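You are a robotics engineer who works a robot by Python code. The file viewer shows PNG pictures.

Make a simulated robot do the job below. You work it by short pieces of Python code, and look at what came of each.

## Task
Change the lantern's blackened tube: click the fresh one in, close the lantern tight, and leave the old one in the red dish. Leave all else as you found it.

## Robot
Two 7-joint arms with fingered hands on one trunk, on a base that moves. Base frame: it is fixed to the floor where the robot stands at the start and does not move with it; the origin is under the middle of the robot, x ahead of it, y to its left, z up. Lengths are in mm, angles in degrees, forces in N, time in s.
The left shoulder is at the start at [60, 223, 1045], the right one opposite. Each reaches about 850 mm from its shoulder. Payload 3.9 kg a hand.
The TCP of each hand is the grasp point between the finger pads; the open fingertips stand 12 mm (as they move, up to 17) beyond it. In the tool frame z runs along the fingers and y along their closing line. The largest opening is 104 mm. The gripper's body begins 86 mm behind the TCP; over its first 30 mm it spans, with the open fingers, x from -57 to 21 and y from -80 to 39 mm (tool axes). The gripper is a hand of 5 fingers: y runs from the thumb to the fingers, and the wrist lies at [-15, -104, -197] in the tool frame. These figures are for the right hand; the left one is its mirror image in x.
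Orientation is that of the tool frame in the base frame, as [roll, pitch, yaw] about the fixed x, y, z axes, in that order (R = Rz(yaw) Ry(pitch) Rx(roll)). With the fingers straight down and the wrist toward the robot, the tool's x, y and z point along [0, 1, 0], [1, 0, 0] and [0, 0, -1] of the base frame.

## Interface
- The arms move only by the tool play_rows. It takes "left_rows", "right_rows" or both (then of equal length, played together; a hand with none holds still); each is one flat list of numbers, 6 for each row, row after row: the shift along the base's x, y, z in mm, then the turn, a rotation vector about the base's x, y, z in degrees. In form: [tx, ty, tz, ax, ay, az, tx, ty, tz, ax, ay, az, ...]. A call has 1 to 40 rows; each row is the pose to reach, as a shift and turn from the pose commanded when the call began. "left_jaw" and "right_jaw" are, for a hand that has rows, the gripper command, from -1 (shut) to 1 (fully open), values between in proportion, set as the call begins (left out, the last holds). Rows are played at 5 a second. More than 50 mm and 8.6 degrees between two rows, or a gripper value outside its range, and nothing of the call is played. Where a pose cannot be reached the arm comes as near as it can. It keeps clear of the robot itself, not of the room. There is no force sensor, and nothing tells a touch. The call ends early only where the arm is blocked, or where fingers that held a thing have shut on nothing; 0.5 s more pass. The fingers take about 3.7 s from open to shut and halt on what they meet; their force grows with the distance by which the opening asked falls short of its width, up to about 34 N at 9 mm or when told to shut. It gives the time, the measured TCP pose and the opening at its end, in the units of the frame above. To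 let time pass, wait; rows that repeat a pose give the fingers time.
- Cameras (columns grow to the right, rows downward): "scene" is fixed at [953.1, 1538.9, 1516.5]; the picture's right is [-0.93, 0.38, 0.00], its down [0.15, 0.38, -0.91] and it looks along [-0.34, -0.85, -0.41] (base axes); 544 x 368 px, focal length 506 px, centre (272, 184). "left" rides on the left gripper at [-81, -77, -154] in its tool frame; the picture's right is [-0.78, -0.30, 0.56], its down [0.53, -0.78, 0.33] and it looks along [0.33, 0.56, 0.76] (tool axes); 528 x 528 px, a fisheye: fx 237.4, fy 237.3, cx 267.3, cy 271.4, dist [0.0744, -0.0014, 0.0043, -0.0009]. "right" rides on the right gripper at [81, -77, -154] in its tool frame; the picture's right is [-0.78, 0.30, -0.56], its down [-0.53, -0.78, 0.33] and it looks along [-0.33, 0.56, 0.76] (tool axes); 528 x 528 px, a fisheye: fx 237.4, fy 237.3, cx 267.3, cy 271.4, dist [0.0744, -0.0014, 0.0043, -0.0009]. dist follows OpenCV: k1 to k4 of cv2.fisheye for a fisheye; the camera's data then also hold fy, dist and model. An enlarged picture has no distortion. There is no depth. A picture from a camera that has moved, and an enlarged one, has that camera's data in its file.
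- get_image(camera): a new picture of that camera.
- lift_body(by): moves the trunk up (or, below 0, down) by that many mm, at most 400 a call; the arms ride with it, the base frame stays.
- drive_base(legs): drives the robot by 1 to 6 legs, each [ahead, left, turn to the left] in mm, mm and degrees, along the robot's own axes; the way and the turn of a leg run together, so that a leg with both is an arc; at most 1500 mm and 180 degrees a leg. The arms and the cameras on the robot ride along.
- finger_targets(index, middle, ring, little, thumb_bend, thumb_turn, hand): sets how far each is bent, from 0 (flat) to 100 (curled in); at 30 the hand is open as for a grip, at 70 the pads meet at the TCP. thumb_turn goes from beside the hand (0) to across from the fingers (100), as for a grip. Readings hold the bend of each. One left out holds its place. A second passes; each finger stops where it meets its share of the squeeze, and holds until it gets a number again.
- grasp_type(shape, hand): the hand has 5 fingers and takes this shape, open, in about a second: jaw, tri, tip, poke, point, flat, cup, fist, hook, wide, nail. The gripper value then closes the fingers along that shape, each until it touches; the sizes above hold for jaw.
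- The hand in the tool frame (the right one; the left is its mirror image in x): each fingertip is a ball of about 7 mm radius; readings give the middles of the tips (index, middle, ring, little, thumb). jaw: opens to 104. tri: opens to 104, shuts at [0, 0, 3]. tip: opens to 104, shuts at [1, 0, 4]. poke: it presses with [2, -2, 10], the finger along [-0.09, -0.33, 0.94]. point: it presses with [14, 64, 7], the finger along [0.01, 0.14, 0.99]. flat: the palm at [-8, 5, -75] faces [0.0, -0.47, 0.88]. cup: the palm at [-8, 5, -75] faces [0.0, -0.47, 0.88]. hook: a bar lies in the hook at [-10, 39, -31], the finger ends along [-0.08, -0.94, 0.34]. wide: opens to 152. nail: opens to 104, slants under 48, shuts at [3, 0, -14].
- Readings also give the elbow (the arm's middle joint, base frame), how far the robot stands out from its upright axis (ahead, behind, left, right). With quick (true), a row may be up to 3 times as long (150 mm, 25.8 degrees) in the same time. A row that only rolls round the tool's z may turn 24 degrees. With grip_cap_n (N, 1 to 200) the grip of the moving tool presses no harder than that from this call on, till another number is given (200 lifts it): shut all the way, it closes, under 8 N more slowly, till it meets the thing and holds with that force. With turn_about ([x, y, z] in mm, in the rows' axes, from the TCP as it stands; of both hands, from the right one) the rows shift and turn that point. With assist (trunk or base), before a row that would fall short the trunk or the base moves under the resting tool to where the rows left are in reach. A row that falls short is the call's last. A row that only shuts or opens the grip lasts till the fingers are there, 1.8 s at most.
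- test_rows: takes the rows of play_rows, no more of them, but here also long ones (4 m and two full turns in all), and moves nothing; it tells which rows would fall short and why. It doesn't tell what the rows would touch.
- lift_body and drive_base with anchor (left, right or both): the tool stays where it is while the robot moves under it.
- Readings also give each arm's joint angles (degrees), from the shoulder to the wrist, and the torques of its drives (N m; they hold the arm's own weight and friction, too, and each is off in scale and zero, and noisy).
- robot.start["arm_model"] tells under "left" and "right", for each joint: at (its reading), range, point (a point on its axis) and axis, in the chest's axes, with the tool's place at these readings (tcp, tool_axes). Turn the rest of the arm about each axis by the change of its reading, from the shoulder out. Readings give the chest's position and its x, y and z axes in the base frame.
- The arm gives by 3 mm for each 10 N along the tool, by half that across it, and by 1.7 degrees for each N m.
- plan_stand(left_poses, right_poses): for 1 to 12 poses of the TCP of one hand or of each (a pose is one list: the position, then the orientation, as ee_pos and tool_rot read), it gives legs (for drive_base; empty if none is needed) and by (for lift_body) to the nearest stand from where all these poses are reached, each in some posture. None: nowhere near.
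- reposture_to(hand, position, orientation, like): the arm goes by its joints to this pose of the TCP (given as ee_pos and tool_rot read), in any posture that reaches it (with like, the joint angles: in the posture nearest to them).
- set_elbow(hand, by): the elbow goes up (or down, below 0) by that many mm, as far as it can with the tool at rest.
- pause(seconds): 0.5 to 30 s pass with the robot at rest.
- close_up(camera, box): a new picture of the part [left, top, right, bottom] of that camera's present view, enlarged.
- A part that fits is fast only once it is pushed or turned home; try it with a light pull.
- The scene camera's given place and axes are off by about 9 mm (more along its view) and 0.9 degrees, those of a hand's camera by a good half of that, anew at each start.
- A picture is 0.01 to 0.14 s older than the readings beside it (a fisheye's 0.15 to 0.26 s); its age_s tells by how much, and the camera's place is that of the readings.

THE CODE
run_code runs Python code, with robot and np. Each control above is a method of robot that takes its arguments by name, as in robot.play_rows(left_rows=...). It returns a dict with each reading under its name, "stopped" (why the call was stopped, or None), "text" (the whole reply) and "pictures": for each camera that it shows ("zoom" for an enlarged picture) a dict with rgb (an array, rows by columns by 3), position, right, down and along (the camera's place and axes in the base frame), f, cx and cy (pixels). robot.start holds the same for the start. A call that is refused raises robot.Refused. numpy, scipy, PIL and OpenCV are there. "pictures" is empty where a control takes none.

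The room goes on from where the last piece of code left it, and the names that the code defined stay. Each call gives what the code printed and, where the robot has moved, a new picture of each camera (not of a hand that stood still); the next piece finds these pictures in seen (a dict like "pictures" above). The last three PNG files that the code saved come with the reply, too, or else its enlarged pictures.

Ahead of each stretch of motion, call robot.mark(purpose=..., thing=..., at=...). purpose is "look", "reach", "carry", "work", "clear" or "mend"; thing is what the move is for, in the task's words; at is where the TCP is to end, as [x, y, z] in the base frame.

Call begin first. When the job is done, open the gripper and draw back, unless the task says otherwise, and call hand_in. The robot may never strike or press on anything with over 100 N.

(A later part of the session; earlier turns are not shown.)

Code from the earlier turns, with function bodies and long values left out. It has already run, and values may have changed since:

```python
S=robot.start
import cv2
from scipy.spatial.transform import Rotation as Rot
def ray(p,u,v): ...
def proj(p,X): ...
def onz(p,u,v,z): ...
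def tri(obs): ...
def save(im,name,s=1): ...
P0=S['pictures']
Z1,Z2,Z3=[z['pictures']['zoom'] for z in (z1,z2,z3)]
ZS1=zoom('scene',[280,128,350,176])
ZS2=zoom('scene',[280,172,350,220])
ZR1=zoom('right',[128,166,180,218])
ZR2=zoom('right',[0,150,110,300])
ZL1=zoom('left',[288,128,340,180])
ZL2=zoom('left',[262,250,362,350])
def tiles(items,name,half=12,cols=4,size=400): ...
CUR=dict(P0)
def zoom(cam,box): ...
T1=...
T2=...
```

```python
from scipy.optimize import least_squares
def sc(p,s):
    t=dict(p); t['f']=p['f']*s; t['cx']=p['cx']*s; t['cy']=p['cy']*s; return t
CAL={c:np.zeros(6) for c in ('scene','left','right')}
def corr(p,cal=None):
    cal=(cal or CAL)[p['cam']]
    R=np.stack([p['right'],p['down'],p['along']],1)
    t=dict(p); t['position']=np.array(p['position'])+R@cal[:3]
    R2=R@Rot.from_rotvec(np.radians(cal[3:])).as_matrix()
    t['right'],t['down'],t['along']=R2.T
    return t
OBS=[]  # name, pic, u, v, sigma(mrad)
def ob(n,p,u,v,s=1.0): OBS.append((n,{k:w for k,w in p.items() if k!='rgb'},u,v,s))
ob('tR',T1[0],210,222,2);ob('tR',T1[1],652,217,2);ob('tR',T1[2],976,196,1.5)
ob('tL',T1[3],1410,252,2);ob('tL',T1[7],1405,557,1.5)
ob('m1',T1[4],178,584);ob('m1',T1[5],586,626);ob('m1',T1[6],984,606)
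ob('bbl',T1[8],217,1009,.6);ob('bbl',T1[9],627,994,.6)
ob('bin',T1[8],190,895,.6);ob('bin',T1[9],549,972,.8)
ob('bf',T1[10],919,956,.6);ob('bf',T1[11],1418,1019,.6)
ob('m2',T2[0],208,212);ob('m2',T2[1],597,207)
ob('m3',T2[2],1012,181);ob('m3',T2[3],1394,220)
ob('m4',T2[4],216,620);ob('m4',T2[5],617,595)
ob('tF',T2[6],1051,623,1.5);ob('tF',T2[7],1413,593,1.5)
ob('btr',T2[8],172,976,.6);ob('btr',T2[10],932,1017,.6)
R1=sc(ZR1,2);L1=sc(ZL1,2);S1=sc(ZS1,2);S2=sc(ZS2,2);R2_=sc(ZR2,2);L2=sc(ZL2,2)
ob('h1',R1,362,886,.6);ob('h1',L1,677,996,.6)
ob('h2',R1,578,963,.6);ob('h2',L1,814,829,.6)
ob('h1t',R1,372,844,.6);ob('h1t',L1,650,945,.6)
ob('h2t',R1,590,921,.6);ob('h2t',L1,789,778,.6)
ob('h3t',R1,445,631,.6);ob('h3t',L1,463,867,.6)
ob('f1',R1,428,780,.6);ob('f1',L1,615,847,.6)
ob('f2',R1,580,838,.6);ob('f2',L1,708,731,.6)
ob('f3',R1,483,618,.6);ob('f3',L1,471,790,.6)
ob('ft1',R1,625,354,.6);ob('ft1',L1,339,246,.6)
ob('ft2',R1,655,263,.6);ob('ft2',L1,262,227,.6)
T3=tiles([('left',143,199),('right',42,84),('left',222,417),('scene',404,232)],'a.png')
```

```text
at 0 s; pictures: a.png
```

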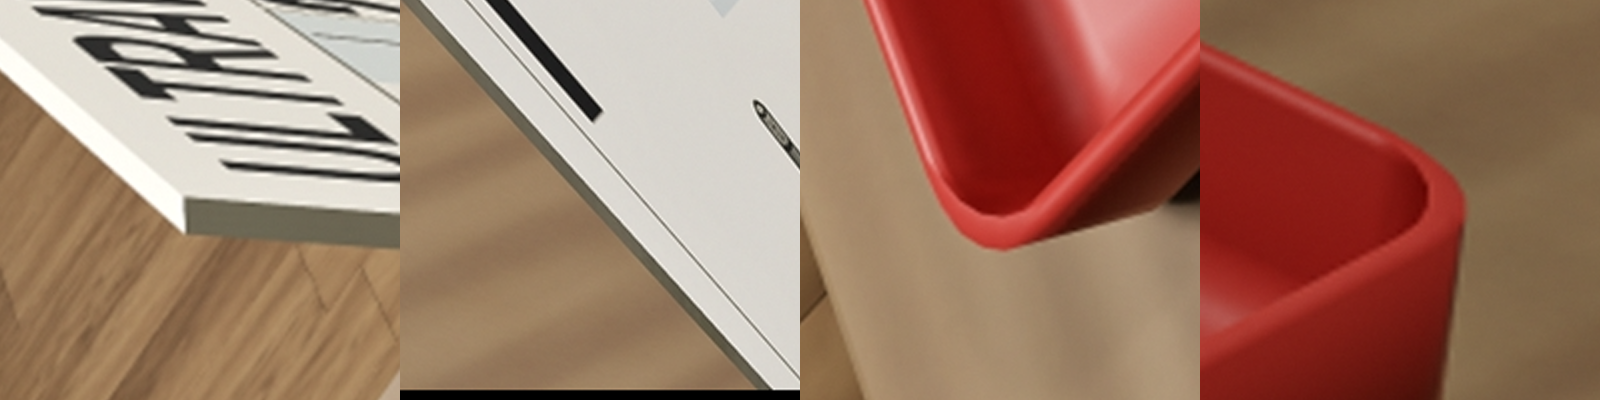

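```python
ob('btl',T3[0],185,196,.6);ob('btl',T2[9],608,983,.6)
ob('btl2',T3[0],186,233,.6);ob('btl2',T2[9],634,1009,.6)
ob('dish',T3[2],1000,228,3);ob('dish',T3[3],1443,190,2)
# circle observations: (circle name, pic,u,v,sigma)
COBS=[]
def cob(n,p,pts,s=1.0):
    for u,v in pts: COBS.append((n,{k:w for k,w in p.items() if k!='rgb'},u,v,s))
cob('lidtop',S1,[(134,345),(158,296),(300,230),(420,213),(800,247),(905,292),(961,368),(930,432),(800,486),(560,509),(350,483),(200,428)],.6)
cob('lidtop',Z3,[(225,75),(160,95),(290,98),(328,170),(330,230),(300,310),(240,372),(160,402),(49,262)],1.5)
cob('lidtop',R2_,[(50,598),(170,634),(270,688),(329,765),(300,845),(200,895),(50,920)],2)
cob('hubtop',S1,[(433,252),(470,223),(667,258),(640,229),(550,295),(480,284),(620,287)],.6)
cob('hubbot',S1,[(430,350),(470,383),(545,394),(620,385),(661,358)],.6)
cob('hubbot',Z3,[(212,222),(200,255),(165,275),(137,267)],1.5)
cob('hubbot',R2_,[(118,757),(90,784),(30,793)],2)
cob('basetop',S2,[(101,355),(130,432),(250,505),(400,538),(540,547),(700,535),(850,487),(941,380)],.6)
cob('basetop',L2,[(700,100),(800,190),(865,300),(892,430),(878,580),(820,720),(700,862),(560,940),(400,958),(250,915)],1.5)
cob('ringbot',S2,[(141,335),(170,402),(250,462),(400,500),(540,511),(700,494),(820,448),(890,397)],.6)
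cob('ringbot',L2,[(831,380),(838,520),(795,670),(690,797),(560,880),(400,910)],1.5)
cob('basebot',S2,[(130,570),(250,648),(400,684),(540,695),(700,681),(850,624),(920,555)],.6)
cob('basebot',L2,[(947,480),(915,660),(830,815),(700,925),(560,974)],1.5)
CIRC0={'lidtop':(1045,70),'hubtop':(1063,20),'hubbot':(1045,20),'basetop':(925,75),'ringbot':(926,68),'basebot':(895,75)}
def hcons(P):  # level constraints
    r=[]
    for grp,s in ((['m1','m2','m3','m4'],.4),(['tR','tL','tF'],1),(['f1','f2','f3'],.3),(['h1t','h2t','h3t'],.3)):
        zs=np.array([P[g][2] for g in grp]); r+=list((zs-zs.mean())/s)
    return r
def bundle(extra=None,verbose=True):
    global CAL,PT,CIRC,CEN
    names=sorted({o[0] for o in OBS}); cn=sorted({o[0] for o in COBS}); cams=['scene','left','right']
    X0=[tri([(corr(o[1]),o[2],o[3]) for o in OBS if o[0]==n])[0] for n in names]
    x0=np.concatenate([np.concatenate([CAL[c] for c in cams]),np.ravel(X0),[375,420],np.ravel([CIRC0[n] for n in cn])])
    def pre(L):
        out=[]
        for n,p,u,v,s in L:
            R=np.stack([p['right'],p['down'],p['along']],1); o,d=ray(p,u,v); out.append((o,R,R.T@d))
        return np.array([a[0] for a in out]),np.array([a[1] for a in out]),np.array([a[2] for a in out]),np.array([cams.index(l[1]['cam']) for l in L]),np.array([l[4] for l in L])
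    A=pre(OBS);B=pre(COBS); ia=np.array([names.index(o[0]) for o in OBS]); ib=np.array([cn.index(o[0]) for o in COBS])
    def rays(A,cal):
        o,R,d,ci,s=A; Rc=Rot.from_rotvec(np.radians(cal[:,3:])).as_matrix()
        return o+np.einsum('nij,nj->ni',R,cal[ci,:3]), np.einsum('nij,njk,nk->ni',R,Rc[ci],d),s
    def f(x,det=False):
        cal=x[:18].reshape(3,6); P=x[18:18+3*len(names)].reshape(-1,3); k=18+3*len(names); c=x[k:k+2]; C=x[k+2:].reshape(-1,2)
        o,d,s=rays(A,cal); v=P[ia]-o; v/=np.linalg.norm(v,axis=1)[:,None]; r1=np.cross(v,d)*1000/s[:,None]
        o,d,s=rays(B,cal); t=(C[ib,0]-o[:,2])/d[:,2]; q=o+d*t[:,None]; e=q[:,:2]-c; rr=np.linalg.norm(e,axis=1); e/=rr[:,None]
        tang=np.stack([-e[:,1],e[:,0],0*rr],1); nrm=np.cross(tang,d); nrm/=np.linalg.norm(nrm,axis=1)[:,None]
        r2=(rr-C[ib,1])*np.abs(np.sum(nrm[:,:2]*e,1))/t*1000/s
        pr=np.concatenate([cal[0]/[5,5,8,.55,.55,.55],cal[1]/[3,3,4,.3,.3,.3],cal[2]/[3,3,4,.3,.3,.3]])
        Pd=dict(zip(names,P)); Cd=dict(zip(cn,C))
        r3=hcons(Pd)+[(Cd['lidtop'][0]-Cd['hubbot'][0])/.1,(Cd['hubtop'][1]-Cd['hubbot'][1])/.1]
        if extra: r3+=list(extra(Pd,Cd,c,cal))
        if det: return cal,Pd,c,Cd,r1,r2
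        return np.concatenate([r1.ravel(),r2,pr,r3])
    sol=least_squares(f,x0,loss='soft_l1',f_scale=2.0)
    cal,PT,CEN,CIRC,r1,r2=f(sol.x,True); CAL=dict(zip(cams,cal))
    cov=np.linalg.pinv(sol.jac.T@sol.jac); sd=np.sqrt(np.diag(cov)); k=18+3*len(names)
    if verbose:
        for i,c in enumerate(cams): print(c,np.round(CAL[c],2).tolist(),'sd',np.round(sd[6*i:6*i+6],2).tolist())
        for n in names: print(n,PT[n],np.round(np.linalg.norm(r1[ia==names.index(n)],axis=1),1))
        for n in cn: print(n,CIRC[n],np.round(np.sqrt(np.mean(r2[ib==cn.index(n)]**2)),1))
    print('centre',CEN,'sd',sd[k:k+3],'cost',sol.cost)
bundle()
```

```text
scene [-4.9, -7.34, -2.96, -0.53, -0.33, -0.19] sd [4.68, 4.33, 7.65, 0.14, 0.19, 0.15]
left [2.08, 0.73, 8.43, 0.08, -0.44, -0.11] sd [2.44, 2.28, 3.46, 0.13, 0.16, 0.16]
right [-0.48, 0.37, -6.2, -0.26, -0.0, -0.53] sd [2.48, 2.32, 3.44, 0.18, 0.18, 0.19]
bbl [626.9 393.8 892.1] [0.6 0.5]
bf [536.4 561.6 889.3] [0.  0.1]
bin [632.9 400.5 898.3] [0.2 0.3]
btl [ 556.6  524.5 1149.5] [0.  0.1]
btl2 [ 555.4  526.8 1148. ] [0. 0.]
btr [ 923.6  723.4 1149.2] [0.2 0.2]
dish [266.5 670.4 909.6] [0.1 0.2]
f1 [617.8 284.  917. ] [0.6 0.6]
f2 [623.4 267.7 917. ] [0.3 0.3]
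f3 [642.8 292.6 917.1] [0.3 0.3]
ft1 [625.9 278.  998.5] [0. 0.]
ft2 [638.8 282.4 998.3] [0.5 0.5]
h1 [612.4 286.5 896.1] [0.2 0.2]
h1t [612.4 286.4 905.7] [0.3 0.3]
h2 [620.3 262.4 896.6] [0.3 0.3]
h2t [620.7 262.6 905.7] [0.7 0.8]
h3t [645.5 297.9 905.8] [0.5 0.6]
m1 [515.2 322.3 895.2] [0.3 0.5 0.4]
m2 [566.  174.8 895.4] [0.7 0.8]
m3 [699.7 385.4 895.3] [0.3 0.3]
m4 [750.8 238.1 895.4] [0.2 0.2]
tF [1361.   406.7  886.5] [0.4 0.5]
tL [131.2 673.  886.2] [0.3 0.5]
tR [332.4  67.3 887. ] [0.6 0.8 0.3]
basebot [893.2  73.9] 0.7
basetop [921.1  74.1] 0.6
hubbot [1050.5   19.9] 1.2
hubtop [1068.2   19.9] 0.3
lidtop [1050.4   70.2] 1.0
ringbot [925.2  67.8] 1.1
centre [395.6 429.2] sd [2.7 2.4 4. ] cost 43.57214709199253
at 0 s; pictures: none, as the robot has not moved
```

```python
def onaxis(p,u,v,c):
    # closest point of ray to the vertical axis through c: returns z and signed lateral offset
    o,d=ray(corr(p),u,v); t=((np.array(c[:2])-o[:2])@d[:2])/(d[:2]@d[:2]); q=o+d*t
    n=np.array([d[1],-d[0]])/np.linalg.norm(d[:2])
    return np.array([q[2],(q[:2]-c[:2])@n])
def oncyl(p,u,v,c,r):
    o,d=ray(corr(p),u,v); a=d[:2]@d[:2]; e=o[:2]-c[:2]; b=e@d[:2]; t=(-b-np.sqrt(b*b-a*(e@e-r*r)))/a; return o+d*t
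def oz(p,u,v,z): return onz(corr(p),u,v,z)
print('knob top',onaxis(S1,555,116,CEN),'L',onaxis(S1,445,125,CEN),'R',onaxis(S1,663,130,CEN),'Lb',onaxis(S1,444,178,CEN),'Rb',onaxis(S1,662,180,CEN))
print('neck',onaxis(S1,486,250,CEN),onaxis(S1,614,254,CEN))
print('knob front low',oncyl(S1,560,220,CEN,18),'knob front top',oncyl(S1,560,153,CEN,17.5))
print('lid bottom',oncyl(S1,560,537,CEN,70.2),'ring bottom',oncyl(S1,560,587,CEN,67.8), 'low ring top',oncyl(S2,560,462,CEN,67.8))
print('rod foot',onaxis(S2,501,306,CEN),onaxis(S2,545,307,CEN))
for nm,pts in dict(old=[(217,351),(325,390),(447,323)],b=[(589,385),(705,425),(820,359)],c=[(437,234),(552,268)]).items():
    print(nm,[oz(S2,u,v,930) for u,v in pts])
print('old blue top',[oz(S2,u,v,950) for u,v in [(248,238),(330,264),(420,214)]])
print('b blue top',[oz(S2,u,v,950) for u,v in [(624,273),(704,299),(795,250)]])
print('c left',[oz(L2,u,v,930) for u,v in [(751,461),(655,602),(370,664)]])
print('dish',[oz(P0['scene'],u,v,910) for u,v in [(331,236),(370,216),(406,232),(365,255)]])
print('scene cam',corr(P0['scene']) ['position'])
def topview(p,z,name,x0=100,x1=850,y0=0,y1=850,s=1.3):
    xs=np.arange(x1,x0,-1/s); ys=np.arange(y1,y0,-1/s); Y,Xx=np.meshgrid(ys,xs)
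    q=proj(corr(p),np.stack([Xx,Y,np.full_like(Y,z)],-1)).astype(np.float32)
    im=cv2.remap(p['rgb'],q[...,0]-.5,q[...,1]-.5,cv2.INTER_CUBIC)
    for x in range(x0,x1,100): cv2.line(im,(0,int((x1-x)*s)),(im.shape[1],int((x1-x)*s)),(255,255,0),1); cv2.putText(im,'x%d'%x,(2,int((x1-x)*s)-3),0,.5,(255,255,0))
    for y in range(y0,y1,100): cv2.line(im,(int((y1-y)*s),0),(int((y1-y)*s),im.shape[0]),(255,255,0),1); cv2.putText(im,'y%d'%y,(int((y1-y)*s)-45,14),0,.5,(255,255,0))
    save(im,name)
topview(P0['left'],888,'a.png'); topview(P0['scene'],888,'b.png')
```

```text
knob top [1092.7    0.3] L [1090.6  -18.1] R [1090.9   18.5] Lb [1081.2  -18. ] Rb [1082.1   18.7]
neck [1068.5  -10.5] [1068.5   11.2]
knob front low [ 402.1  445.9 1080.7] knob front top [ 402.3  445.3 1092.4]
lid bottom [ 424.   493.4 1045. ] ring bottom [ 422.6  491.4 1035.2] low ring top [419.1 492.7 934.7]
rod foot [931.3  -3.3] [931.4   4.5]
old [array([451.6, 423.4, 930. ]), array([440.4, 444.4, 930. ]), array([409.2, 428. , 930. ])]
b [array([397. , 459.5, 930. ]), array([385.4, 480.9, 930. ]), array([354.8, 465.2, 930. ])]
c [array([395. , 393.8, 930. ]), array([382. , 414.4, 930. ])]
old blue top [array([445.3, 421.6, 950. ]), array([436.4, 436.5, 950. ]), array([413.1, 423.7, 950. ])]
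b blue top [array([390.7, 458.6, 950. ]), array([382.6, 473. , 950. ]), array([358.8, 461.2, 950. ])]
c left [array([366.8, 380.4, 930. ]), array([355.4, 402.1, 930. ]), array([368.7, 446.2, 930. ])]
dish [array([442.7, 622.8, 910. ]), array([303.2, 570.6, 910. ]), array([265.8, 672.7, 910. ]), array([411. , 724.4, 910. ])]
scene cam [ 957.5 1536.8 1524.4]
at 0 s; pictures: a.png, b.png
```

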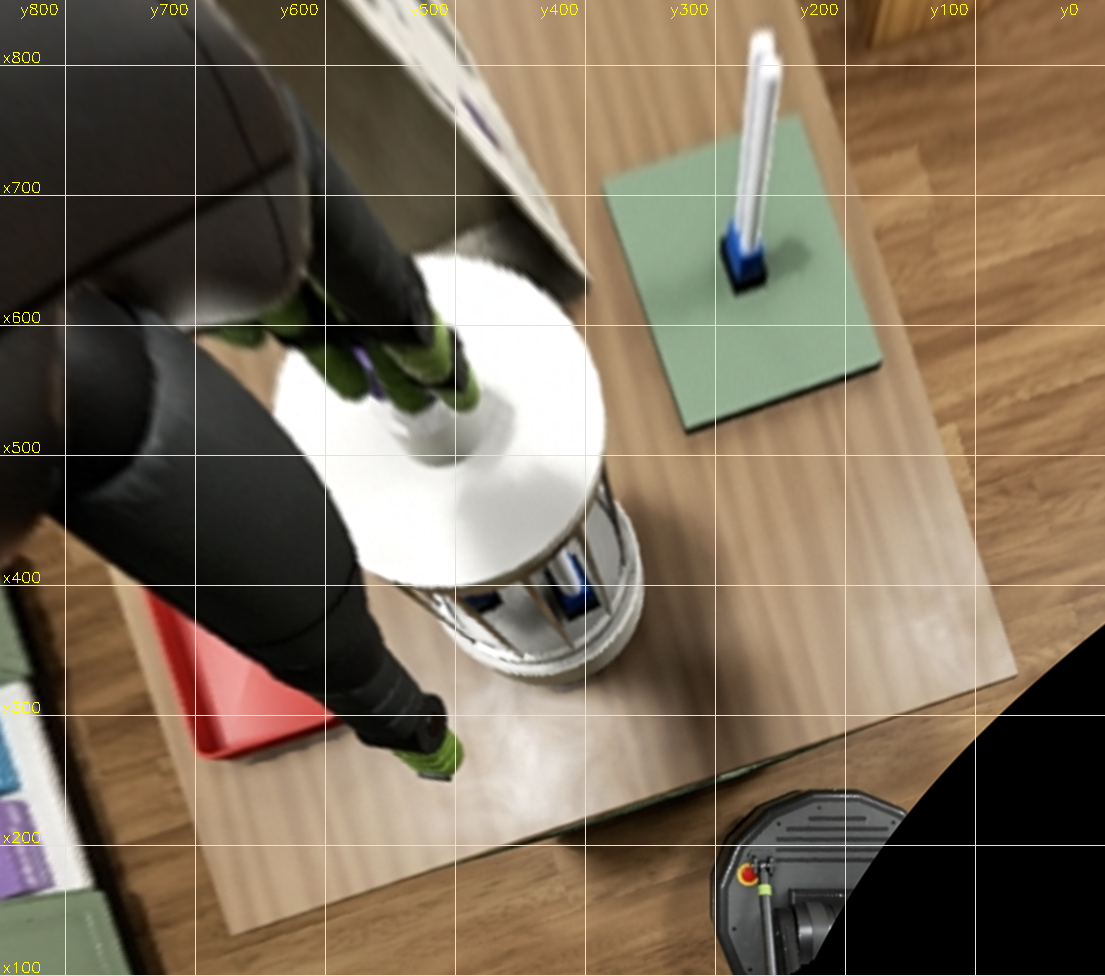

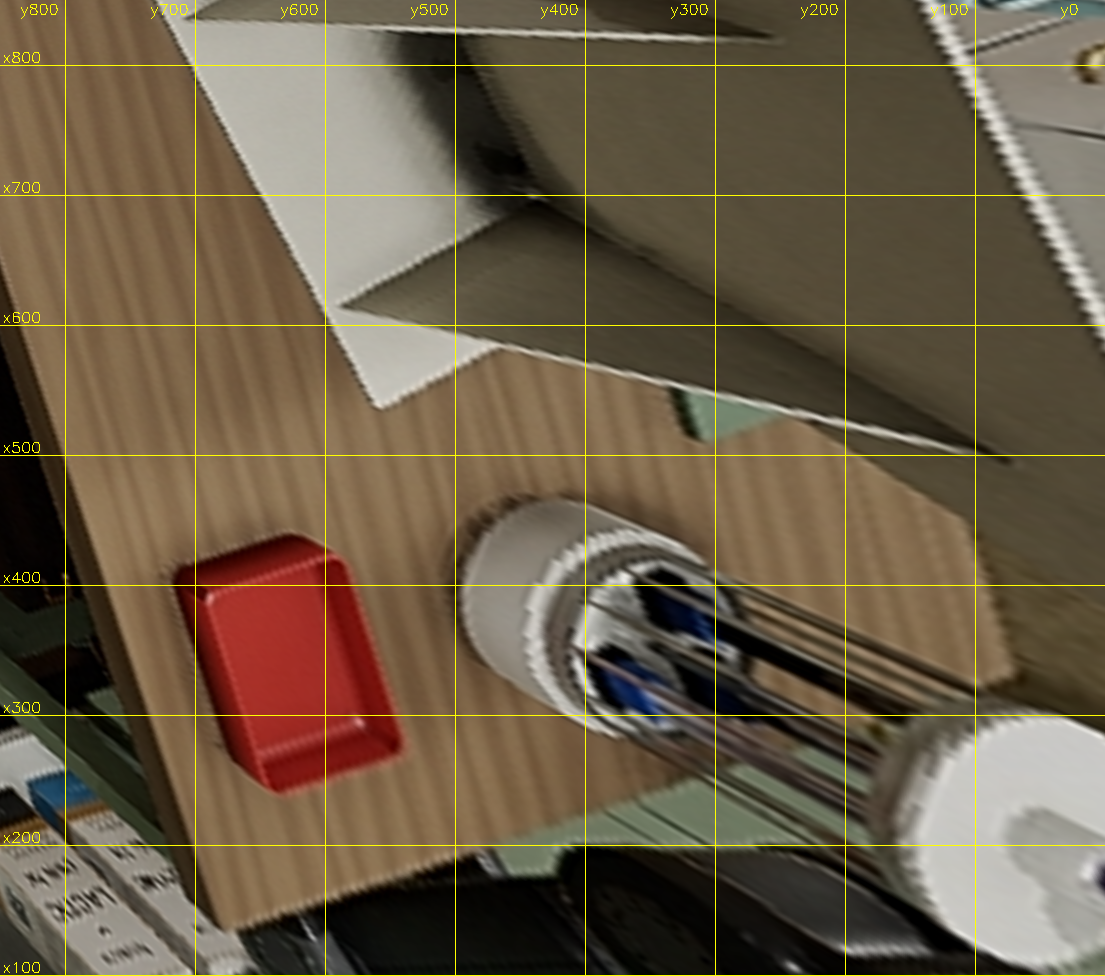

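```python
def Rm(rpy): return Rot.from_euler('xyz',rpy,degrees=True)
def down(yaw): return Rm([180,0,yaw])
CP=np.array(S['left_ee_pos'],float); CR=Rm(S['left_tool_rot'])
def rows_of(poses):
    out=[]
    for p,R in poses: out+=list(np.asarray(p,float)-CP)+list((R*CR.inv()).as_rotvec(degrees=True))
    return [float(x) for x in out]
K=np.array([CEN[0],CEN[1],1093])
for sgn in (1,-1):
    poses=[(K,down(90+sgn*a)) for a in range(0,240,15)]
    r=robot.test_rows(left_rows=rows_of(poses)); print(sgn,r['text'])
a=zoom('right',[0,170,20,260]); b=zoom('right',[0,180,8,230]); c=zoom('scene',[300,60,400,140])
for z in (a,b): print(z['f'],z['cx'],z['cy'])
```

```text
1 left hand would fall short: row 11, 12, 13, 14, 15, 16 (row 11: joint 2, 6 at its end (1 is at the shoulder); short by 1.0 mm and 15.0 degrees; the last pose is in reach with the trunk moved by 50.0 mm; with assist the robot looks for a place from which the rows are in reach)
left fingertips at the last pose, as now bent (base frame): [[350.0, 391.0, 1091.0], [361.0, 378.0, 1090.0], [372.0, 365.0, 1094.0], [385.0, 357.0, 1113.0], [436.0, 469.0, 1092.0]]
-1 left hand would fall short: row 10, 11, 12, 13, 14, 15, 16 (row 10: joint 5, 6 at its end (1 is at the shoulder); short by 2.0 mm and 16.0 degrees; another posture of the arm reaches the last pose; with assist the robot looks for a place from which the rows are in reach)
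left fingertips at the last pose, as now bent (base frame): [[358.0, 473.0, 1091.0], [345.0, 462.0, 1090.0], [333.0, 450.0, 1094.0], [324.0, 438.0, 1113.0], [436.0, 386.0, 1092.0]]
836.5 1647.1 584.5
1460.0 2771.3 905.9
at 0 s; pictures: scene, 074_zoom.png, 075_zoom.png, 076_zoom.png
```

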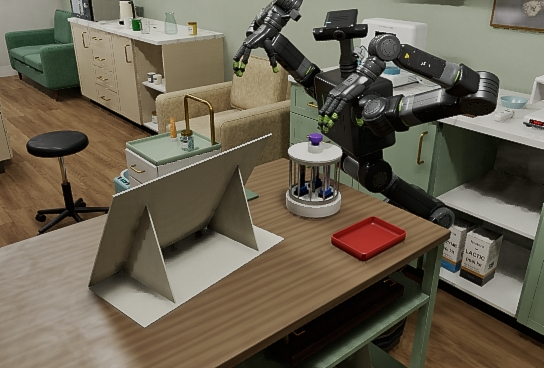

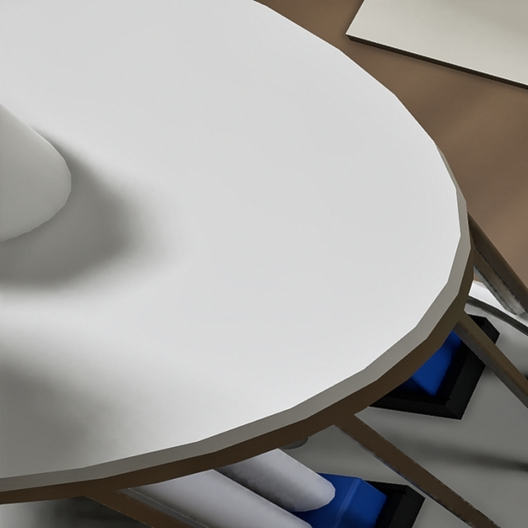

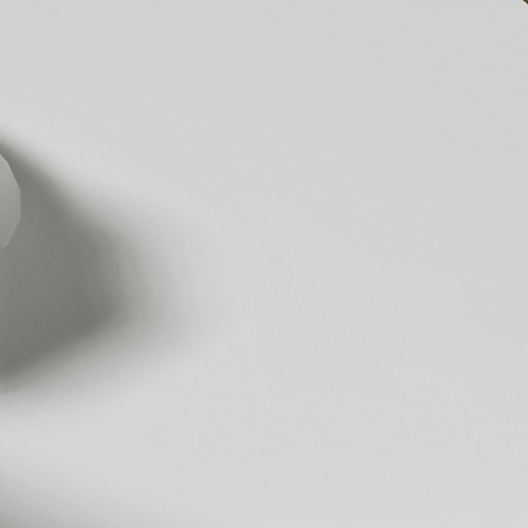

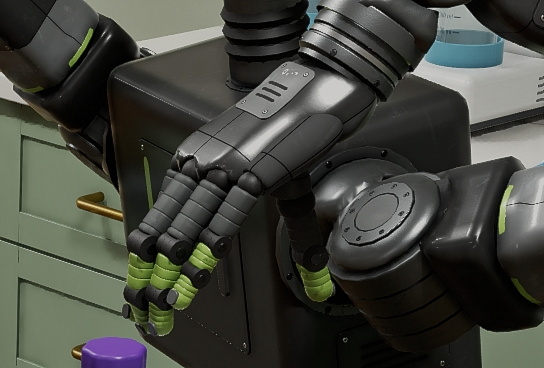

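```python
AM=S['arm_model']
def fk(q,side='left',full=False):
    m=AM[side]; R=np.eye(3); t=np.zeros(3); pts=[];axs=[]
    for i in range(7):
        a=np.array(m['axis'][i]); a=a/np.linalg.norm(a); p=np.array(m['point'][i])
        pts.append(R@p+t); axs.append(R@a)
        Ri=Rot.from_rotvec(a*np.radians(q[i]-m['at'][i])).as_matrix()
        t=R@(p-Ri@p)+t; R=R@Ri
    P=R@np.array(m['tcp'])+t; Rt=R@np.array(m['tool_axes']).T
    return (P,Rt,np.array(pts),np.array(axs)) if full else (P,Rt)
def chest(r,dz=0): return np.array(r['chest position'])+[0,0,dz], np.array(r['chest axes']).T
def ik(p,R,q0,ch,side='left',it=80,center=0.02):
    cp,cR=ch; pt=cR.T@(np.array(p)-cp); Rt=cR.T@R.as_matrix(); q=np.array(q0,float); rg=np.array(AM[side]['range'])
    for i in range(it):
        P,Rr,pts,axs=fk(q,side,True)
        e=np.concatenate([(pt-P)/300,Rot.from_matrix(Rt@Rr.T).as_rotvec()])
        J=np.vstack([np.cross(axs,P-pts).T/300,axs.T])
        Ji=J.T@np.linalg.inv(J@J.T+1e-3*np.eye(6))
        u=(q-rg.mean(1))/(np.diff(rg).ravel()/2)
        dq=Ji@e+(np.eye(7)-np.linalg.pinv(J)@J)@(-center*5*u**5)
        q=np.clip(q+np.degrees(np.clip(dq,-.2,.2)),rg[:,0],rg[:,1])
    return q,np.linalg.norm(e[:3])*300,np.degrees(np.linalg.norm(e[3:])),cR@pts[3]+cp
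for dz in (0,100,200):
    print('dz',dz)
    for sgn in (1,-1):
        q=S['left_joint angles']
        for a in range(0,150,15):
            q,ep,er,el=ik(K,down(90+sgn*a),q,chest(S,dz),it=25)
            if a%45==0: print('  yaw',90+sgn*a,q,round(ep,1),round(er,1),el)
    for nm,p,y in (('fresh',[632,280,980],19),('fresh',[632,280,980],199),('old',[430,426,1015],28),('old',[430,426,1015],208),('dish',[355,648,910],120),('lid',[510,705,910],130),('cage',[400,230,1000],80)):
        q=S['left_joint angles']
        for t in np.linspace(0,1,8): q,ep,er,el=ik(K*(1-t)+t*np.array(p),down(90+(y-90)*t),q,chest(S,dz),it=25)
        print('  ',nm,y,q,round(ep,1),round(er,1),el)
```

```text
dz 0
  yaw 90 [ 34.5 113.8   5.  108.1 110.  -75.3  19.1] 0.0 0.0 [  21.7  522.6 1175.9]
  yaw 135 [ 21.9 125.6  13.3 113.6  97.8 -85.   71.2] 0.0 0.0 [  38.1  487.4 1239.9]
  yaw 180 [   5.   138.    19.6  104.8  104.8 -101.9  111.6] 0.0 0.0 [  99.4  437.7 1291.2]
  yaw 225 [  -7.4  147.    16.3   87.2  123.2 -114.9  143.5] 0.6 0.1 [ 160.6  397.4 1305. ]
  yaw 90 [ 34.5 113.8   5.  108.1 110.  -75.3  19.1] 0.0 0.0 [  21.7  522.6 1175.9]
  yaw 45 [ 13.8 104.8  26.5  91.8 128.5 -87.5 -30.6] 0.0 0.0 [  70.7  538.1 1139.3]
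  yaw 0 [ -16.5  113.    47.6   73.6  144.9 -107.7  -74.8] 0.0 0.0 [ 134.3  519.5 1166.5]
  yaw -45 [ -20.7  130.6   32.2   62.7  153.1 -115.  -125. ] 40.7 10.6 [ 186.7  465.6 1227.2]
   fresh 19 [-59.8 141.7  73.4  48.7 137.  -79.8 -62.7] 0.0 0.0 [ 313.6  411.7 1133. ]
   fresh 199 [ -57.1  147.    62.4   49.4   92.8 -115.   130.7] 143.8 16.9 [ 324.7  387.3 1147.9]
   old 28 [ -9.2 103.9  35.6  88.2 133.1 -83.7 -52.9] 0.0 0.0 [ 104.1  538.9 1125.6]
   old 208 [ -14.7  141.5   21.7   96.1  111.5 -103.9  139.6] 0.0 0.0 [ 185.   422.  1274.9]
   dish 120 [ 70.3 113.5 -61.8  99.7  87.4 -53.9  23.6] 0.0 0.0 [ -35.9  531.  1110.8]
   lid 130 [-24.9 110.5  19.4  61.7  97.3 -49.2  26.5] 0.0 0.0 [ 143.8  528.2 1134.1]
   cage 80 [ -2.8 120.   37.5 133.3  96.8 -60.4  54.1] 0.0 0.0 [ 113.   501.1 1212.6]
dz 100
  yaw 90 [ 50.5 109.2 -22.4 119.8  98.6 -64.9  23.5] 0.0 0.0 [   7.6  535.5 1234.4]
  yaw 135 [ 22.2 118.6   1.9 125.8  84.7 -78.5  82.2] 0.0 0.0 [  45.4  510.9 1303.8]
  yaw 180 [ -0.7 132.7  15.5 116.4  97.7 -93.8 124.2] 0.0 0.0 [ 120.1  460.8 1364.3]
  yaw 225 [ -13.   142.3   14.6   98.5  120.4 -103.4  153.8] 0.0 0.0 [ 179.3  420.2 1379.5]
  yaw 90 [ 50.5 109.2 -22.4 119.8  98.6 -64.9  23.5] 0.0 0.0 [   7.6  535.5 1234.4]
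  yaw 45 [ 63.5  94.4 -29.1 103.  118.  -81.4 -30.6] 0.0 0.0 [  57.2  551.1 1168.7]
  yaw 0 [  87.3   77.   -46.9   85.4  123.8 -110.6  -66.6] 0.0 0.0 [ 147.9  539.6 1139.2]
  yaw -45 [ 131.5   66.7 -108.1   76.   134.1 -115.  -112.3] 29.0 7.5 [ 188.   517.  1216.9]
   fresh 19 [ 88.2  39.1 -55.9  55.4  98.4 -86.3 -57.3] 0.0 0.0 [ 320.5  417.5 1102.1]
   fresh 199 [ -65.1  147.    61.3   54.1   91.5 -108.   137.6] 131.8 15.2 [ 336.4  387.4 1209.4]
   old 28 [ 61.7  84.5 -36.4  95.  117.  -82.6 -51.3] 0.0 0.0 [ 103.   548.7 1131.4]
   old 208 [-24.6 137.4  21.6 102.8 105.6 -94.9 149.6] 0.0 0.0 [ 214.2  439.9 1337.8]
   dish 120 [ 62.1 111.4 -73.5 100.4  80.  -35.2  32. ] 0.0 0.0 [ -17.6  535.7 1212.6]
   lid 130 [ 52.6  73.7 -30.7  62.5  58.8 -61.5  24.5] 0.0 0.0 [ 140.6  535.3 1082.4]
   cage 80 [-14.4 119.   28.9 141.   71.6 -51.8  69.4] 0.0 0.0 [ 144.1  505.5 1290.9]
dz 200
  yaw 90 [ 56.1 108.2 -45.8 125.8  84.2 -50.5  29. ] 0.0 0.0 [   4.7  539.3 1317.4]
  yaw 135 [ 48.5  91.3 -29.1 132.2  60.1 -93.1  83.7] 0.0 0.0 [  74.2  551.5 1254.7]
  yaw 180 [ 116.4   74.5  -99.5  122.3   69.4 -115.   129.6] 16.4 4.2 [ 162.6  534.1 1271.8]
  yaw 225 [ 136.2   61.2 -129.   103.9   98.5 -115.   169.7] 6.7 1.7 [ 204.9  503.3 1336.8]
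  yaw 90 [ 56.1 108.2 -45.8 125.8  84.2 -50.5  29. ] 0.0 0.0 [   4.7  539.3 1317.4]
  yaw 45 [ 70.9  99.4 -56.7 108.5 118.3 -62.8 -39.4] 0.0 0.0 [  31.9  549.6 1273.4]
  yaw 0 [ 75.   83.3 -54.1  90.9 124.2 -95.  -78.2] 0.0 0.0 [ 113.2  547.2 1233.3]
  yaw -45 [ 102.6   71.6  -85.4   82.2  123.4 -115.  -114.5] 3.7 1.0 [ 181.5  528.2 1252.4]
   fresh 19 [ 76.6  37.4 -51.5  54.   94.  -79.8 -63.5] 0.0 0.0 [ 311.5  410.4 1149.7]
   fresh 199 [  97.8   16.3 -102.2   44.4   72.2 -106.6  135.2] 0.0 0.0 [ 378.7  296.9 1229.2]
   old 28 [ 62.4  86.9 -56.5  95.9 119.8 -65.7 -61.6] 0.0 0.0 [  92.8  550.  1233.5]
   old 208 [ 109.8   62.2 -108.7  103.8   78.2 -113.6  156.9] 0.0 0.0 [ 227.   504.9 1267.7]
   dish 120 [ 46.6 103.7 -76.3  95.3  62.2 -19.3  52. ] 0.0 0.0 [  27.8  546.6 1295.6]
   lid 130 [ 53.4  71.8 -49.8  56.   64.6 -44.7  28.7] 0.0 0.0 [ 148.7  530.2 1169.6]
   cage 80 [ 53.8  70.3 -51.5 141.1  46.  -76.   56.8] 0.0 0.0 [ 154.7  526.8 1163.6]
at 0 s; pictures: none, as the robot has not moved
```

```python
def show(r,side='left'):
    print('t',r['time'],'stopped',r['stopped'])
    for k in ('ee_pos','tool_rot','width','bend','fingertips','joint angles','joint torques','elbow'): print(' ',k,r[side+'_'+k])
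robot.mark(purpose='reach',thing="the lantern's knob",at=[395.6,429.2,1094])
r=robot.lift_body(by=170,anchor='left'); print(r['text'])
r=robot.grasp_type(shape='tri',hand='left'); show(r); LAST=r
```

```text
time: 3.2
left_ee_pos: [306.8, 407.7, 1104.7]
left_tool_rot: [-180.0, 0.1, 90.0]
left_width: 103.7
left_shape: jaw
left_bend: [30.0, 30.0, 30.0, 30.0, 30.0, 97.0]
left_fingertips: [[-6.6, 58.4, 3.0], [11.3, 58.5, 3.9], [27.5, 59.7, 0.0], [43.5, 56.5, -18.6], [0.0, -59.2, 1.9]]
left_joint angles: [51.0, 116.6, -44.3, 134.1, 90.3, -51.7, 30.5]
left_joint torques: [3.32, 10.22, 9.2, -2.15, -0.21, 0.84, 0.13]
left_elbow: [-80.9, 520.4, 1322.1]
right_ee_pos: [427.4, 84.8, 1359.1]
right_tool_rot: [-179.8, 0.1, 89.9]
right_width: 103.9
right_shape: jaw
right_bend: [30.0, 30.0, 30.0, 30.0, 30.0, 97.0]
right_fingertips: [[6.3, 58.1, 3.3], [-10.6, 58.7, 4.1], [-27.9, 59.3, 0.4], [-43.1, 56.5, -18.6], [0.1, -58.9, 1.6]]
right_joint angles: [130.4, 0.4, -79.2, 70.3, -90.9, 101.1, -110.0]
right_joint torques: [10.12, 2.51, 3.33, -2.9, -0.8, -0.34, 0.01]
right_elbow: [262.0, -204.0, 1437.6]
trunk travel left (down, up): [-340.0, 51.0]
robot x, y, heading: [0.7, 3.2, 0.1]
stands out: [504.0, 342.0, 600.0, 276.0]
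chest position: [-26.5, 2.4, 1226.8]
chest axes: [[0.9999, 0.0, -0.0104], [0.0, 1.0, -0.0023], [0.0104, 0.0023, 0.9999]]
t 4.1 stopped None
  ee_pos [307.0, 406.7, 1104.9]
  tool_rot [-180.0, 0.1, 90.0]
  width 101.8
  bend [31.0, 30.0, 92.0, 92.0, 30.0, 97.0]
  fingertips [[-9.4, 57.8, 3.2], [9.2, 58.7, 3.2], [24.7, -7.8, -50.7], [36.2, -9.3, -55.3], [0.0, -59.2, 1.9]]
  joint angles [51.0, 116.6, -44.2, 134.1, 90.4, -51.7, 30.5]
  joint torques [2.8, 9.78, 8.73, -2.34, -0.26, 0.92, 0.15]
  elbow [-80.9, 520.4, 1322.1]
at 4 s; pictures: scene, right
```

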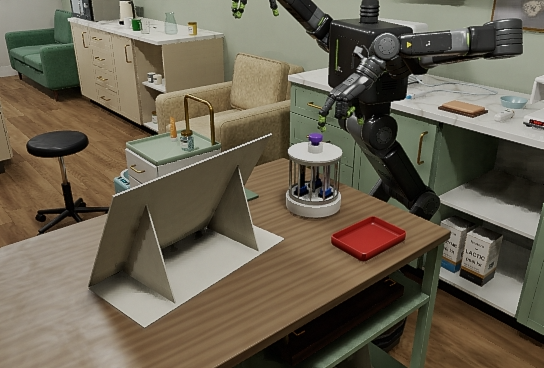

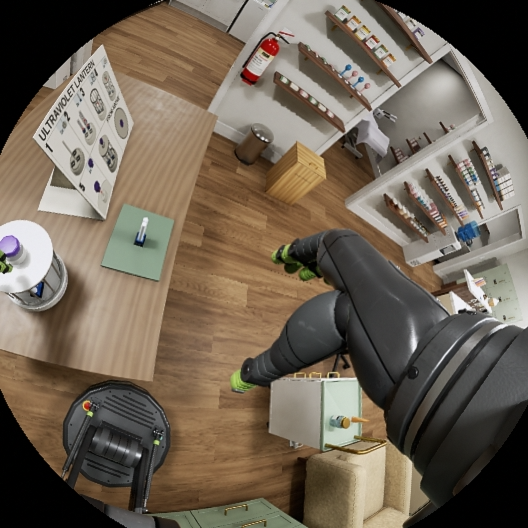

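```python
def grab(cam):
    p=robot.get_image(camera=cam)['pictures'][cam]; p['cam']=cam; CUR[cam]=p; return p
def ltiles(cam,names,fn='a.png'):
    p=grab(cam); items=[]; ok=[]
    for n in names:
        u,v=proj(corr(p),PT[n])
        if 4<u<524 and 4<v<524: items.append((cam,u,v)); ok.append(n)
    print(ok); return dict(zip(ok,tiles(items,fn)))
def look(cam,X,half,fn=None,size=1000,up=True,fresh=True):
    """virtual upright pinhole view centred on X, half = half-width in mm; returns nominal (uncorrected) camera with same mount frame info"""
    p=grab(cam) if fresh else CUR[cam]; pc=corr(p); X=np.array(X,float)
    d=X-pc['position']; L=np.linalg.norm(d); d/=L
    rt=np.cross(d,[0,0,1]); rt/=np.linalg.norm(rt); dn=np.cross(d,rt)
    cs=np.array([proj(pc,X+half*(a*rt+b*dn)) for a,b in ((1,0),(-1,0),(0,1),(0,-1),(.75,.75),(-.75,.75),(.75,-.75),(-.75,-.75))])
    z=zoom(cam,[*(cs.min(0)),*(cs.max(0)+1)]); zc=corr(z)
    g=(np.arange(size)+.5-size/2)/(size/2)*half; A,B=np.meshgrid(g,g)
    q=proj(zc,X+A[...,None]*rt+B[...,None]*dn).astype(np.float32)
    im=cv2.remap(z['rgb'],q[...,0]-.5,q[...,1]-.5,cv2.INTER_CUBIC)
    v=dict(rgb=im,position=pc['position'],right=rt,down=dn,along=d,f=L/half*size/2,cx=size/2,cy=size/2,src={k:w for k,w in z.items() if k!='rgb'},srcc={k:w for k,w in zc.items() if k!='rgb'})
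    if fn: save(im,fn)
    return v
def tosrc(v,u,w):
    o,d=ray(v,u,w); q=proj(v['srcc'],o+300*d); return v['src'],q[0],q[1]
def vob(n,v,u,w,s=1.0): ob(n,*tosrc(v,u,w),s)
def vcob(n,v,pts,s=1.0): cob(n,v['src'],[tosrc(v,u,w)[1:] for u,w in pts],s)
T4=ltiles('right',['tR','m1','m2','m3','m4','tF','bbl','bf','btl','btr','bin','ft1'])
V1=look('right',[*CEN,1050],85,'b.png')
for sgn in (1,-1):
    poses=[(K,down(90+sgn*a)) for a in range(0,165,15)]
    r=robot.test_rows(left_rows=rows_of(poses)); print(sgn,r['text'].split('\n')[0])
```

```text
['tR', 'm1', 'm2', 'm3', 'm4', 'tF', 'bbl', 'bf', 'btl', 'btr', 'bin', 'ft1']
1 every row is in reach
-1 every row is in reach
at 4 s; pictures: scene, a.png, b.png
```

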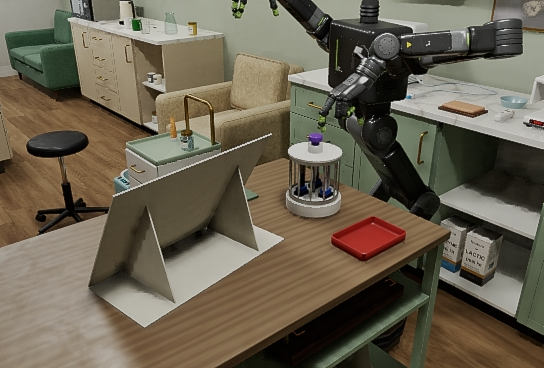

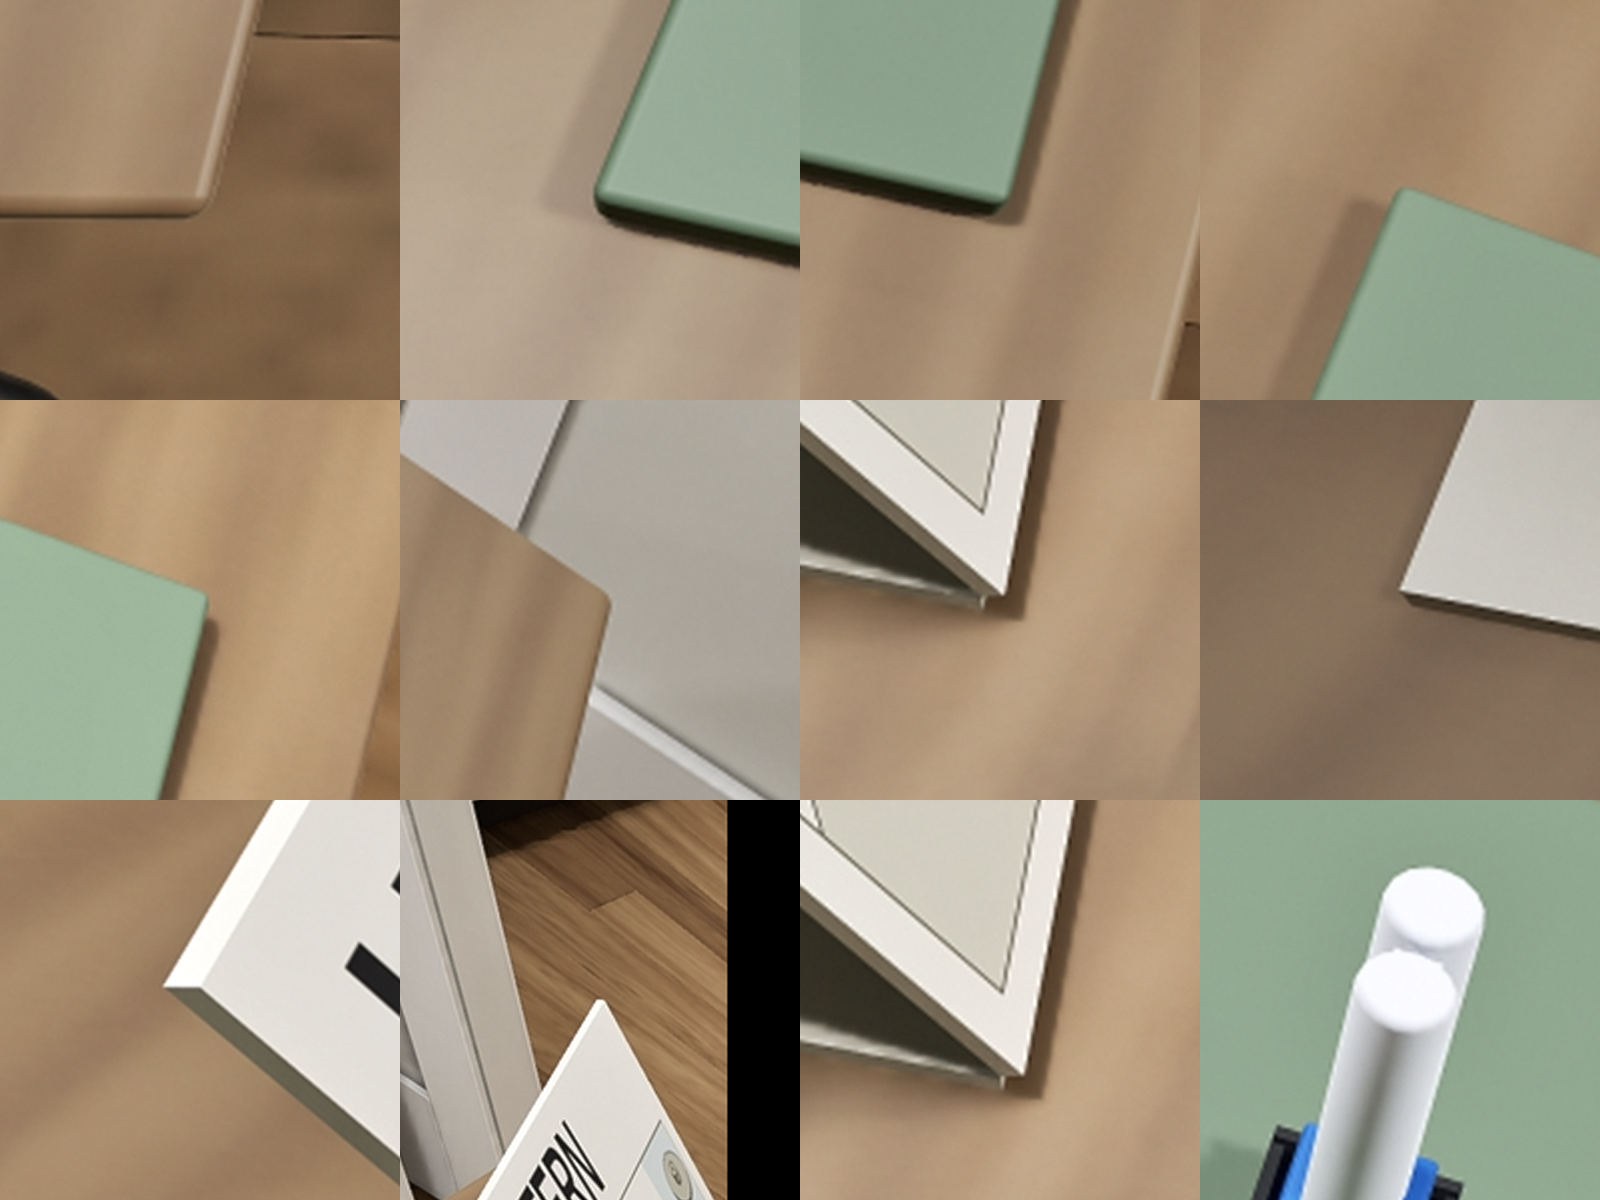

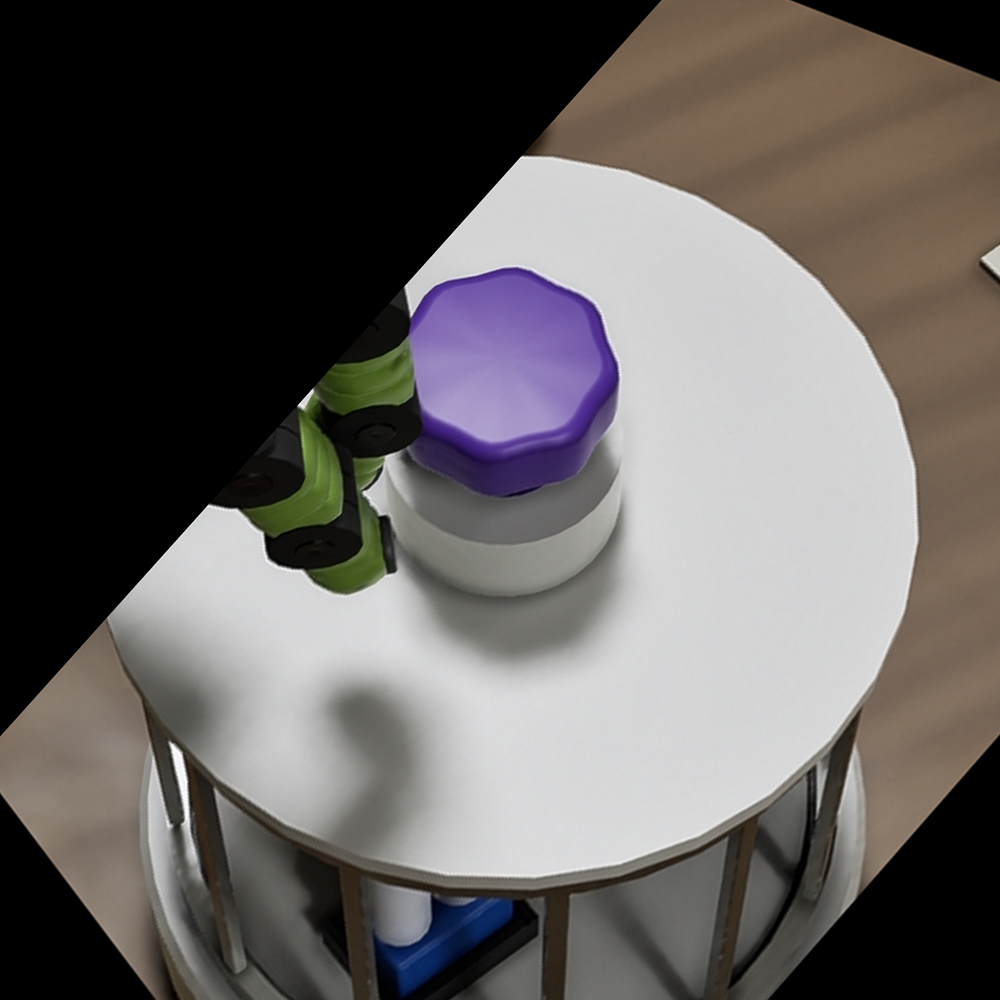

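```python
for n,(u,v) in dict(tR=(201,198),m1=(603,191),m2=(1004,198),m3=(1405,190),m4=(204,598),tF=(606,599),bbl=(1004,595),bf=(1399,590),btl=(203,987),btr=(604,1000),bin=(1003,991),ft1=(1406,989)).items(): ob(n,T4[n],u,v,1.2)
ob('btl2',T4['btl'],163,986,1.2); ob('ft2',T4['ft1'],1433,907,1.2)
vcob('lidtop',V1,[(560,157),(700,200),(825,283),(900,420),(917,540),(860,700),(750,810),(560,874),(380,862),(200,760)],1.2)
vcob('hubtop',V1,[(400,490),(450,534),(510,545),(570,527),(615,480)],1.2)
vcob('hubbot',V1,[(420,570),(500,596),(570,578),(615,525)],1.2)
vob('knob',V1,510,357,1.5); ob('knob',S1,555,116,1)
bundle()
for u,v in [(511,273),(580,298),(609,365),(575,425),(500,444),(430,412)]:
    q=onz(V1,u,v,PT['knob'][2]); e=q[:2]-CEN; print(np.degrees(np.arctan2(e[1],e[0]))%45,np.linalg.norm(e))
```

```text
scene [-5.16, -4.57, -11.61, -0.56, -0.33, -0.28] sd [4.6, 3.68, 5.53, 0.14, 0.18, 0.14]
left [2.29, 1.9, 8.81, 0.05, -0.34, -0.06] sd [2.41, 2.27, 3.25, 0.12, 0.11, 0.15]
right [1.17, 0.62, -5.6, -0.35, -0.13, -0.63] sd [2.35, 2.33, 3.3, 0.14, 0.1, 0.16]
bbl [627.8 394.1 888.6] [0.5 0.6 0.3]
bf [536.9 563.6 885.5] [0.1 0.3 0. ]
bin [634.  400.9 894.8] [0.2 0.3 0.3]
btl [ 557.9  526.  1147.4] [0.  0.3 0.3]
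btl2 [ 556.6  528.2 1145.9] [0.  0.1 0.1]
btr [ 927.1  725.4 1146.4] [0.2 0.2 0.4]
dish [265.7 672.9 906.4] [0.2 0.3]
f1 [619.  283.7 913.3] [0.6 0.6]
f2 [624.7 267.2 913.3] [0.4 0.3]
f3 [644.2 292.4 913.4] [0.3 0.4]
ft1 [627.8 277.7 995.1] [0.2 0.2 0.6]
ft2 [640.7 282.1 995. ] [0.5 0.6 0.2]
h1 [613.5 286.2 892.3] [0.2 0.2]
h1t [613.6 286.1 902. ] [0.3 0.3]
h2 [621.5 262.  892.7] [0.3 0.3]
h2t [622.  262.1 902. ] [0.7 0.8]
h3t [646.9 297.7 902.1] [0.5 0.6]
knob [ 396.7  430.8 1090.7] [0.3 0.6]
m1 [515.8 322.3 891.4] [0.1 0.3 0.6 0.3]
m2 [566.9 173.6 891.5] [0.5 0.9 0.5]
m3 [701.5 385.8 891.4] [0.3 0.5 0.5]
m4 [752.6 237.4 891.5] [0.3 0.3 0.5]
tF [1362.5  406.2  882.9] [0.  0.4 0.3]
tL [129.5 675.9 882.8] [0.2 0.3]
tR [331.6  65.1 883.2] [0.4 0.7 0.2 0.1]
basebot [889.7  74.6] 0.6
basetop [917.7  74.7] 0.7
hubbot [1047.9   20. ] 1.1
hubtop [1065.9   20. ] 0.3
lidtop [1047.9   70.7] 0.9
ringbot [921.9  68.4] 1.1
centre [395.7 430.2] sd [2.7 2.4 3.3] cost 48.56380417421681
28.45039990722178 18.23728357014313
35.08786371029721 18.59258583631885
36.35365123066275 17.437439091800897
37.8813884721177 15.860757898137903
34.691009064175944 13.968598691655764
25.854587959520387 13.628123996222419
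at 4 s; pictures: none, as the robot has not moved
```

```python
from scipy.spatial.transform import Slerp
from scipy.ndimage import gaussian_filter1d
CP=np.array(LAST['left_ee_pos'],float); CR=Rm(LAST['left_tool_rot'])
def jaw(w,full=104.): return float(np.clip(2*w/full-1,-1,1))
def path(wps,v=30,w=7,blend=0.0,nmin=2,ease=True):
    """rows through waypoints [(pos,rot)], v mm and w deg per row at most, corners rounded"""
    P=[CP]+[np.array(p,float) for p,R in wps]; Rs=[CR]
    for p,R in wps: Rs.append(Rs[-1] if R is None else R)
    T=[0]
    for i in range(1,len(P)): T.append(T[-1]+max(np.linalg.norm(P[i]-P[i-1])/v,np.degrees((Rs[i]*Rs[i-1].inv()).magnitude())/w,1e-3))
    T=np.array(T); sl=Slerp(T,Rot.concatenate(Rs)); tt=np.linspace(0,T[-1],801)
    PP=np.stack([np.interp(tt,T,np.array(P)[:,k]) for k in range(3)],1)
    if blend>0:
        ext=np.vstack([2*PP[0]-PP[:0:-1],PP,2*PP[-1]-PP[-2::-1]]); PP=gaussian_filter1d(ext,blend/T[-1]*800,axis=0)[800:1601]
    n=max(nmin,int(np.ceil(T[-1])))
    while True:
        k=np.arange(n); sp=np.minimum(1,np.minimum((k+1)/2.5,(n-k)/2.5)) if ease else np.ones(n)
        st=sp/sp.sum()*T[-1]
        if st.max()<=1.001: break
        n+=1
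    ts=np.minimum(np.cumsum(st),T[-1]); ts[-1]=T[-1]
    return [(np.array([np.interp(t,tt,PP[:,k]) for k in range(3)]),sl(t)) for t in ts]
LOG=[]
def play(poses,g=None,cap=None,quiet=False,**kw):
    global CP,CR,LAST
    a=dict(left_rows=rows_of(poses),**kw)
    if g is not None: a['left_jaw']=g
    if cap is not None: a['grip_cap_n']=cap
    r=robot.play_rows(**a); LAST=r
    CP,CR=np.array(poses[-1][0],float),poses[-1][1]
    e=np.array(r['left_ee_pos'])-CP; er=(Rm(r['left_tool_rot'])*CR.inv()).as_rotvec(degrees=True)
    LOG.append((CP,CR,{k:v for k,v in r.items() if k!='pictures'}))
    extra=[l for l in r['text'].split('\n') if not l.startswith(('time','left_','right_','trunk','robot x','stands','chest'))]
    if not quiet: print('t',r['time'],'n',len(poses),'pos',r['left_ee_pos'],'rot',r['left_tool_rot'],'err',e,er,'w',r['left_width'],'stop',r['stopped'],extra,'\n   q',r['left_joint angles'],'tau',r['left_joint torques'],'elbow',r['left_elbow'])
    if r['stopped']:
        CP=np.array(r['left_ee_pos'],float); CR=Rm(r['left_tool_rot']); raise RuntimeError('stopped: '+str(r['stopped']))
    return r
def test(poses): print(robot.test_rows(left_rows=rows_of(poses))['text'].split('\n')[0])
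ps=path([([318,410,1124],down(75)),([*CEN,1124],down(10)),([*CEN,1116],down(-15))],blend=.7,w=8)
test(ps)
robot.mark(purpose='reach',thing="the lantern's knob",at=[*CEN,1092])
r=play(ps,g=jaw(60)); print(r['left_fingertips'],r['left_bend'])
T5=ltiles('left',['tR','m1','m2','m3','m4','tL','bbl','bf','btl','btl2','h1','ft1'])
V2=look('left',[*CEN,1080],60,'b.png'); V3=look('scene',[*CEN,1095],60,'c.png')
```

```text
every row is in reach
t 8.1 n 15 pos [396.9, 430.0, 1116.3] rot [179.7, -0.2, -14.8] err [ 1.2 -0.2  0.3] [-0.3 -0.1  0.2] w 59.6 stop None ["left joints allow a turn about the tool's z of: [80.0, -170.0]"] 
   q [75.7, 66.7, -50.2, 74.2, 117.2, -115.4, -84.9] tau [12.16, 4.77, 8.75, 2.01, 0.5, 0.22, 0.2] elbow [155.3, 516.9, 1199.3]
[[-9.2, 36.7, 3.6], [9.5, 37.1, 3.8], [26.0, -7.0, -54.9], [36.1, -8.2, -62.8], [0.2, -37.1, 3.4]] [47.0, 47.0, 95.0, 96.0, 47.0, 100.0]
['tR', 'm1', 'm2', 'm3', 'm4', 'bbl', 'bf', 'btl', 'btl2', 'h1', 'ft1']
at 8 s; pictures: scene, left, a.png, b.png, c.png
```

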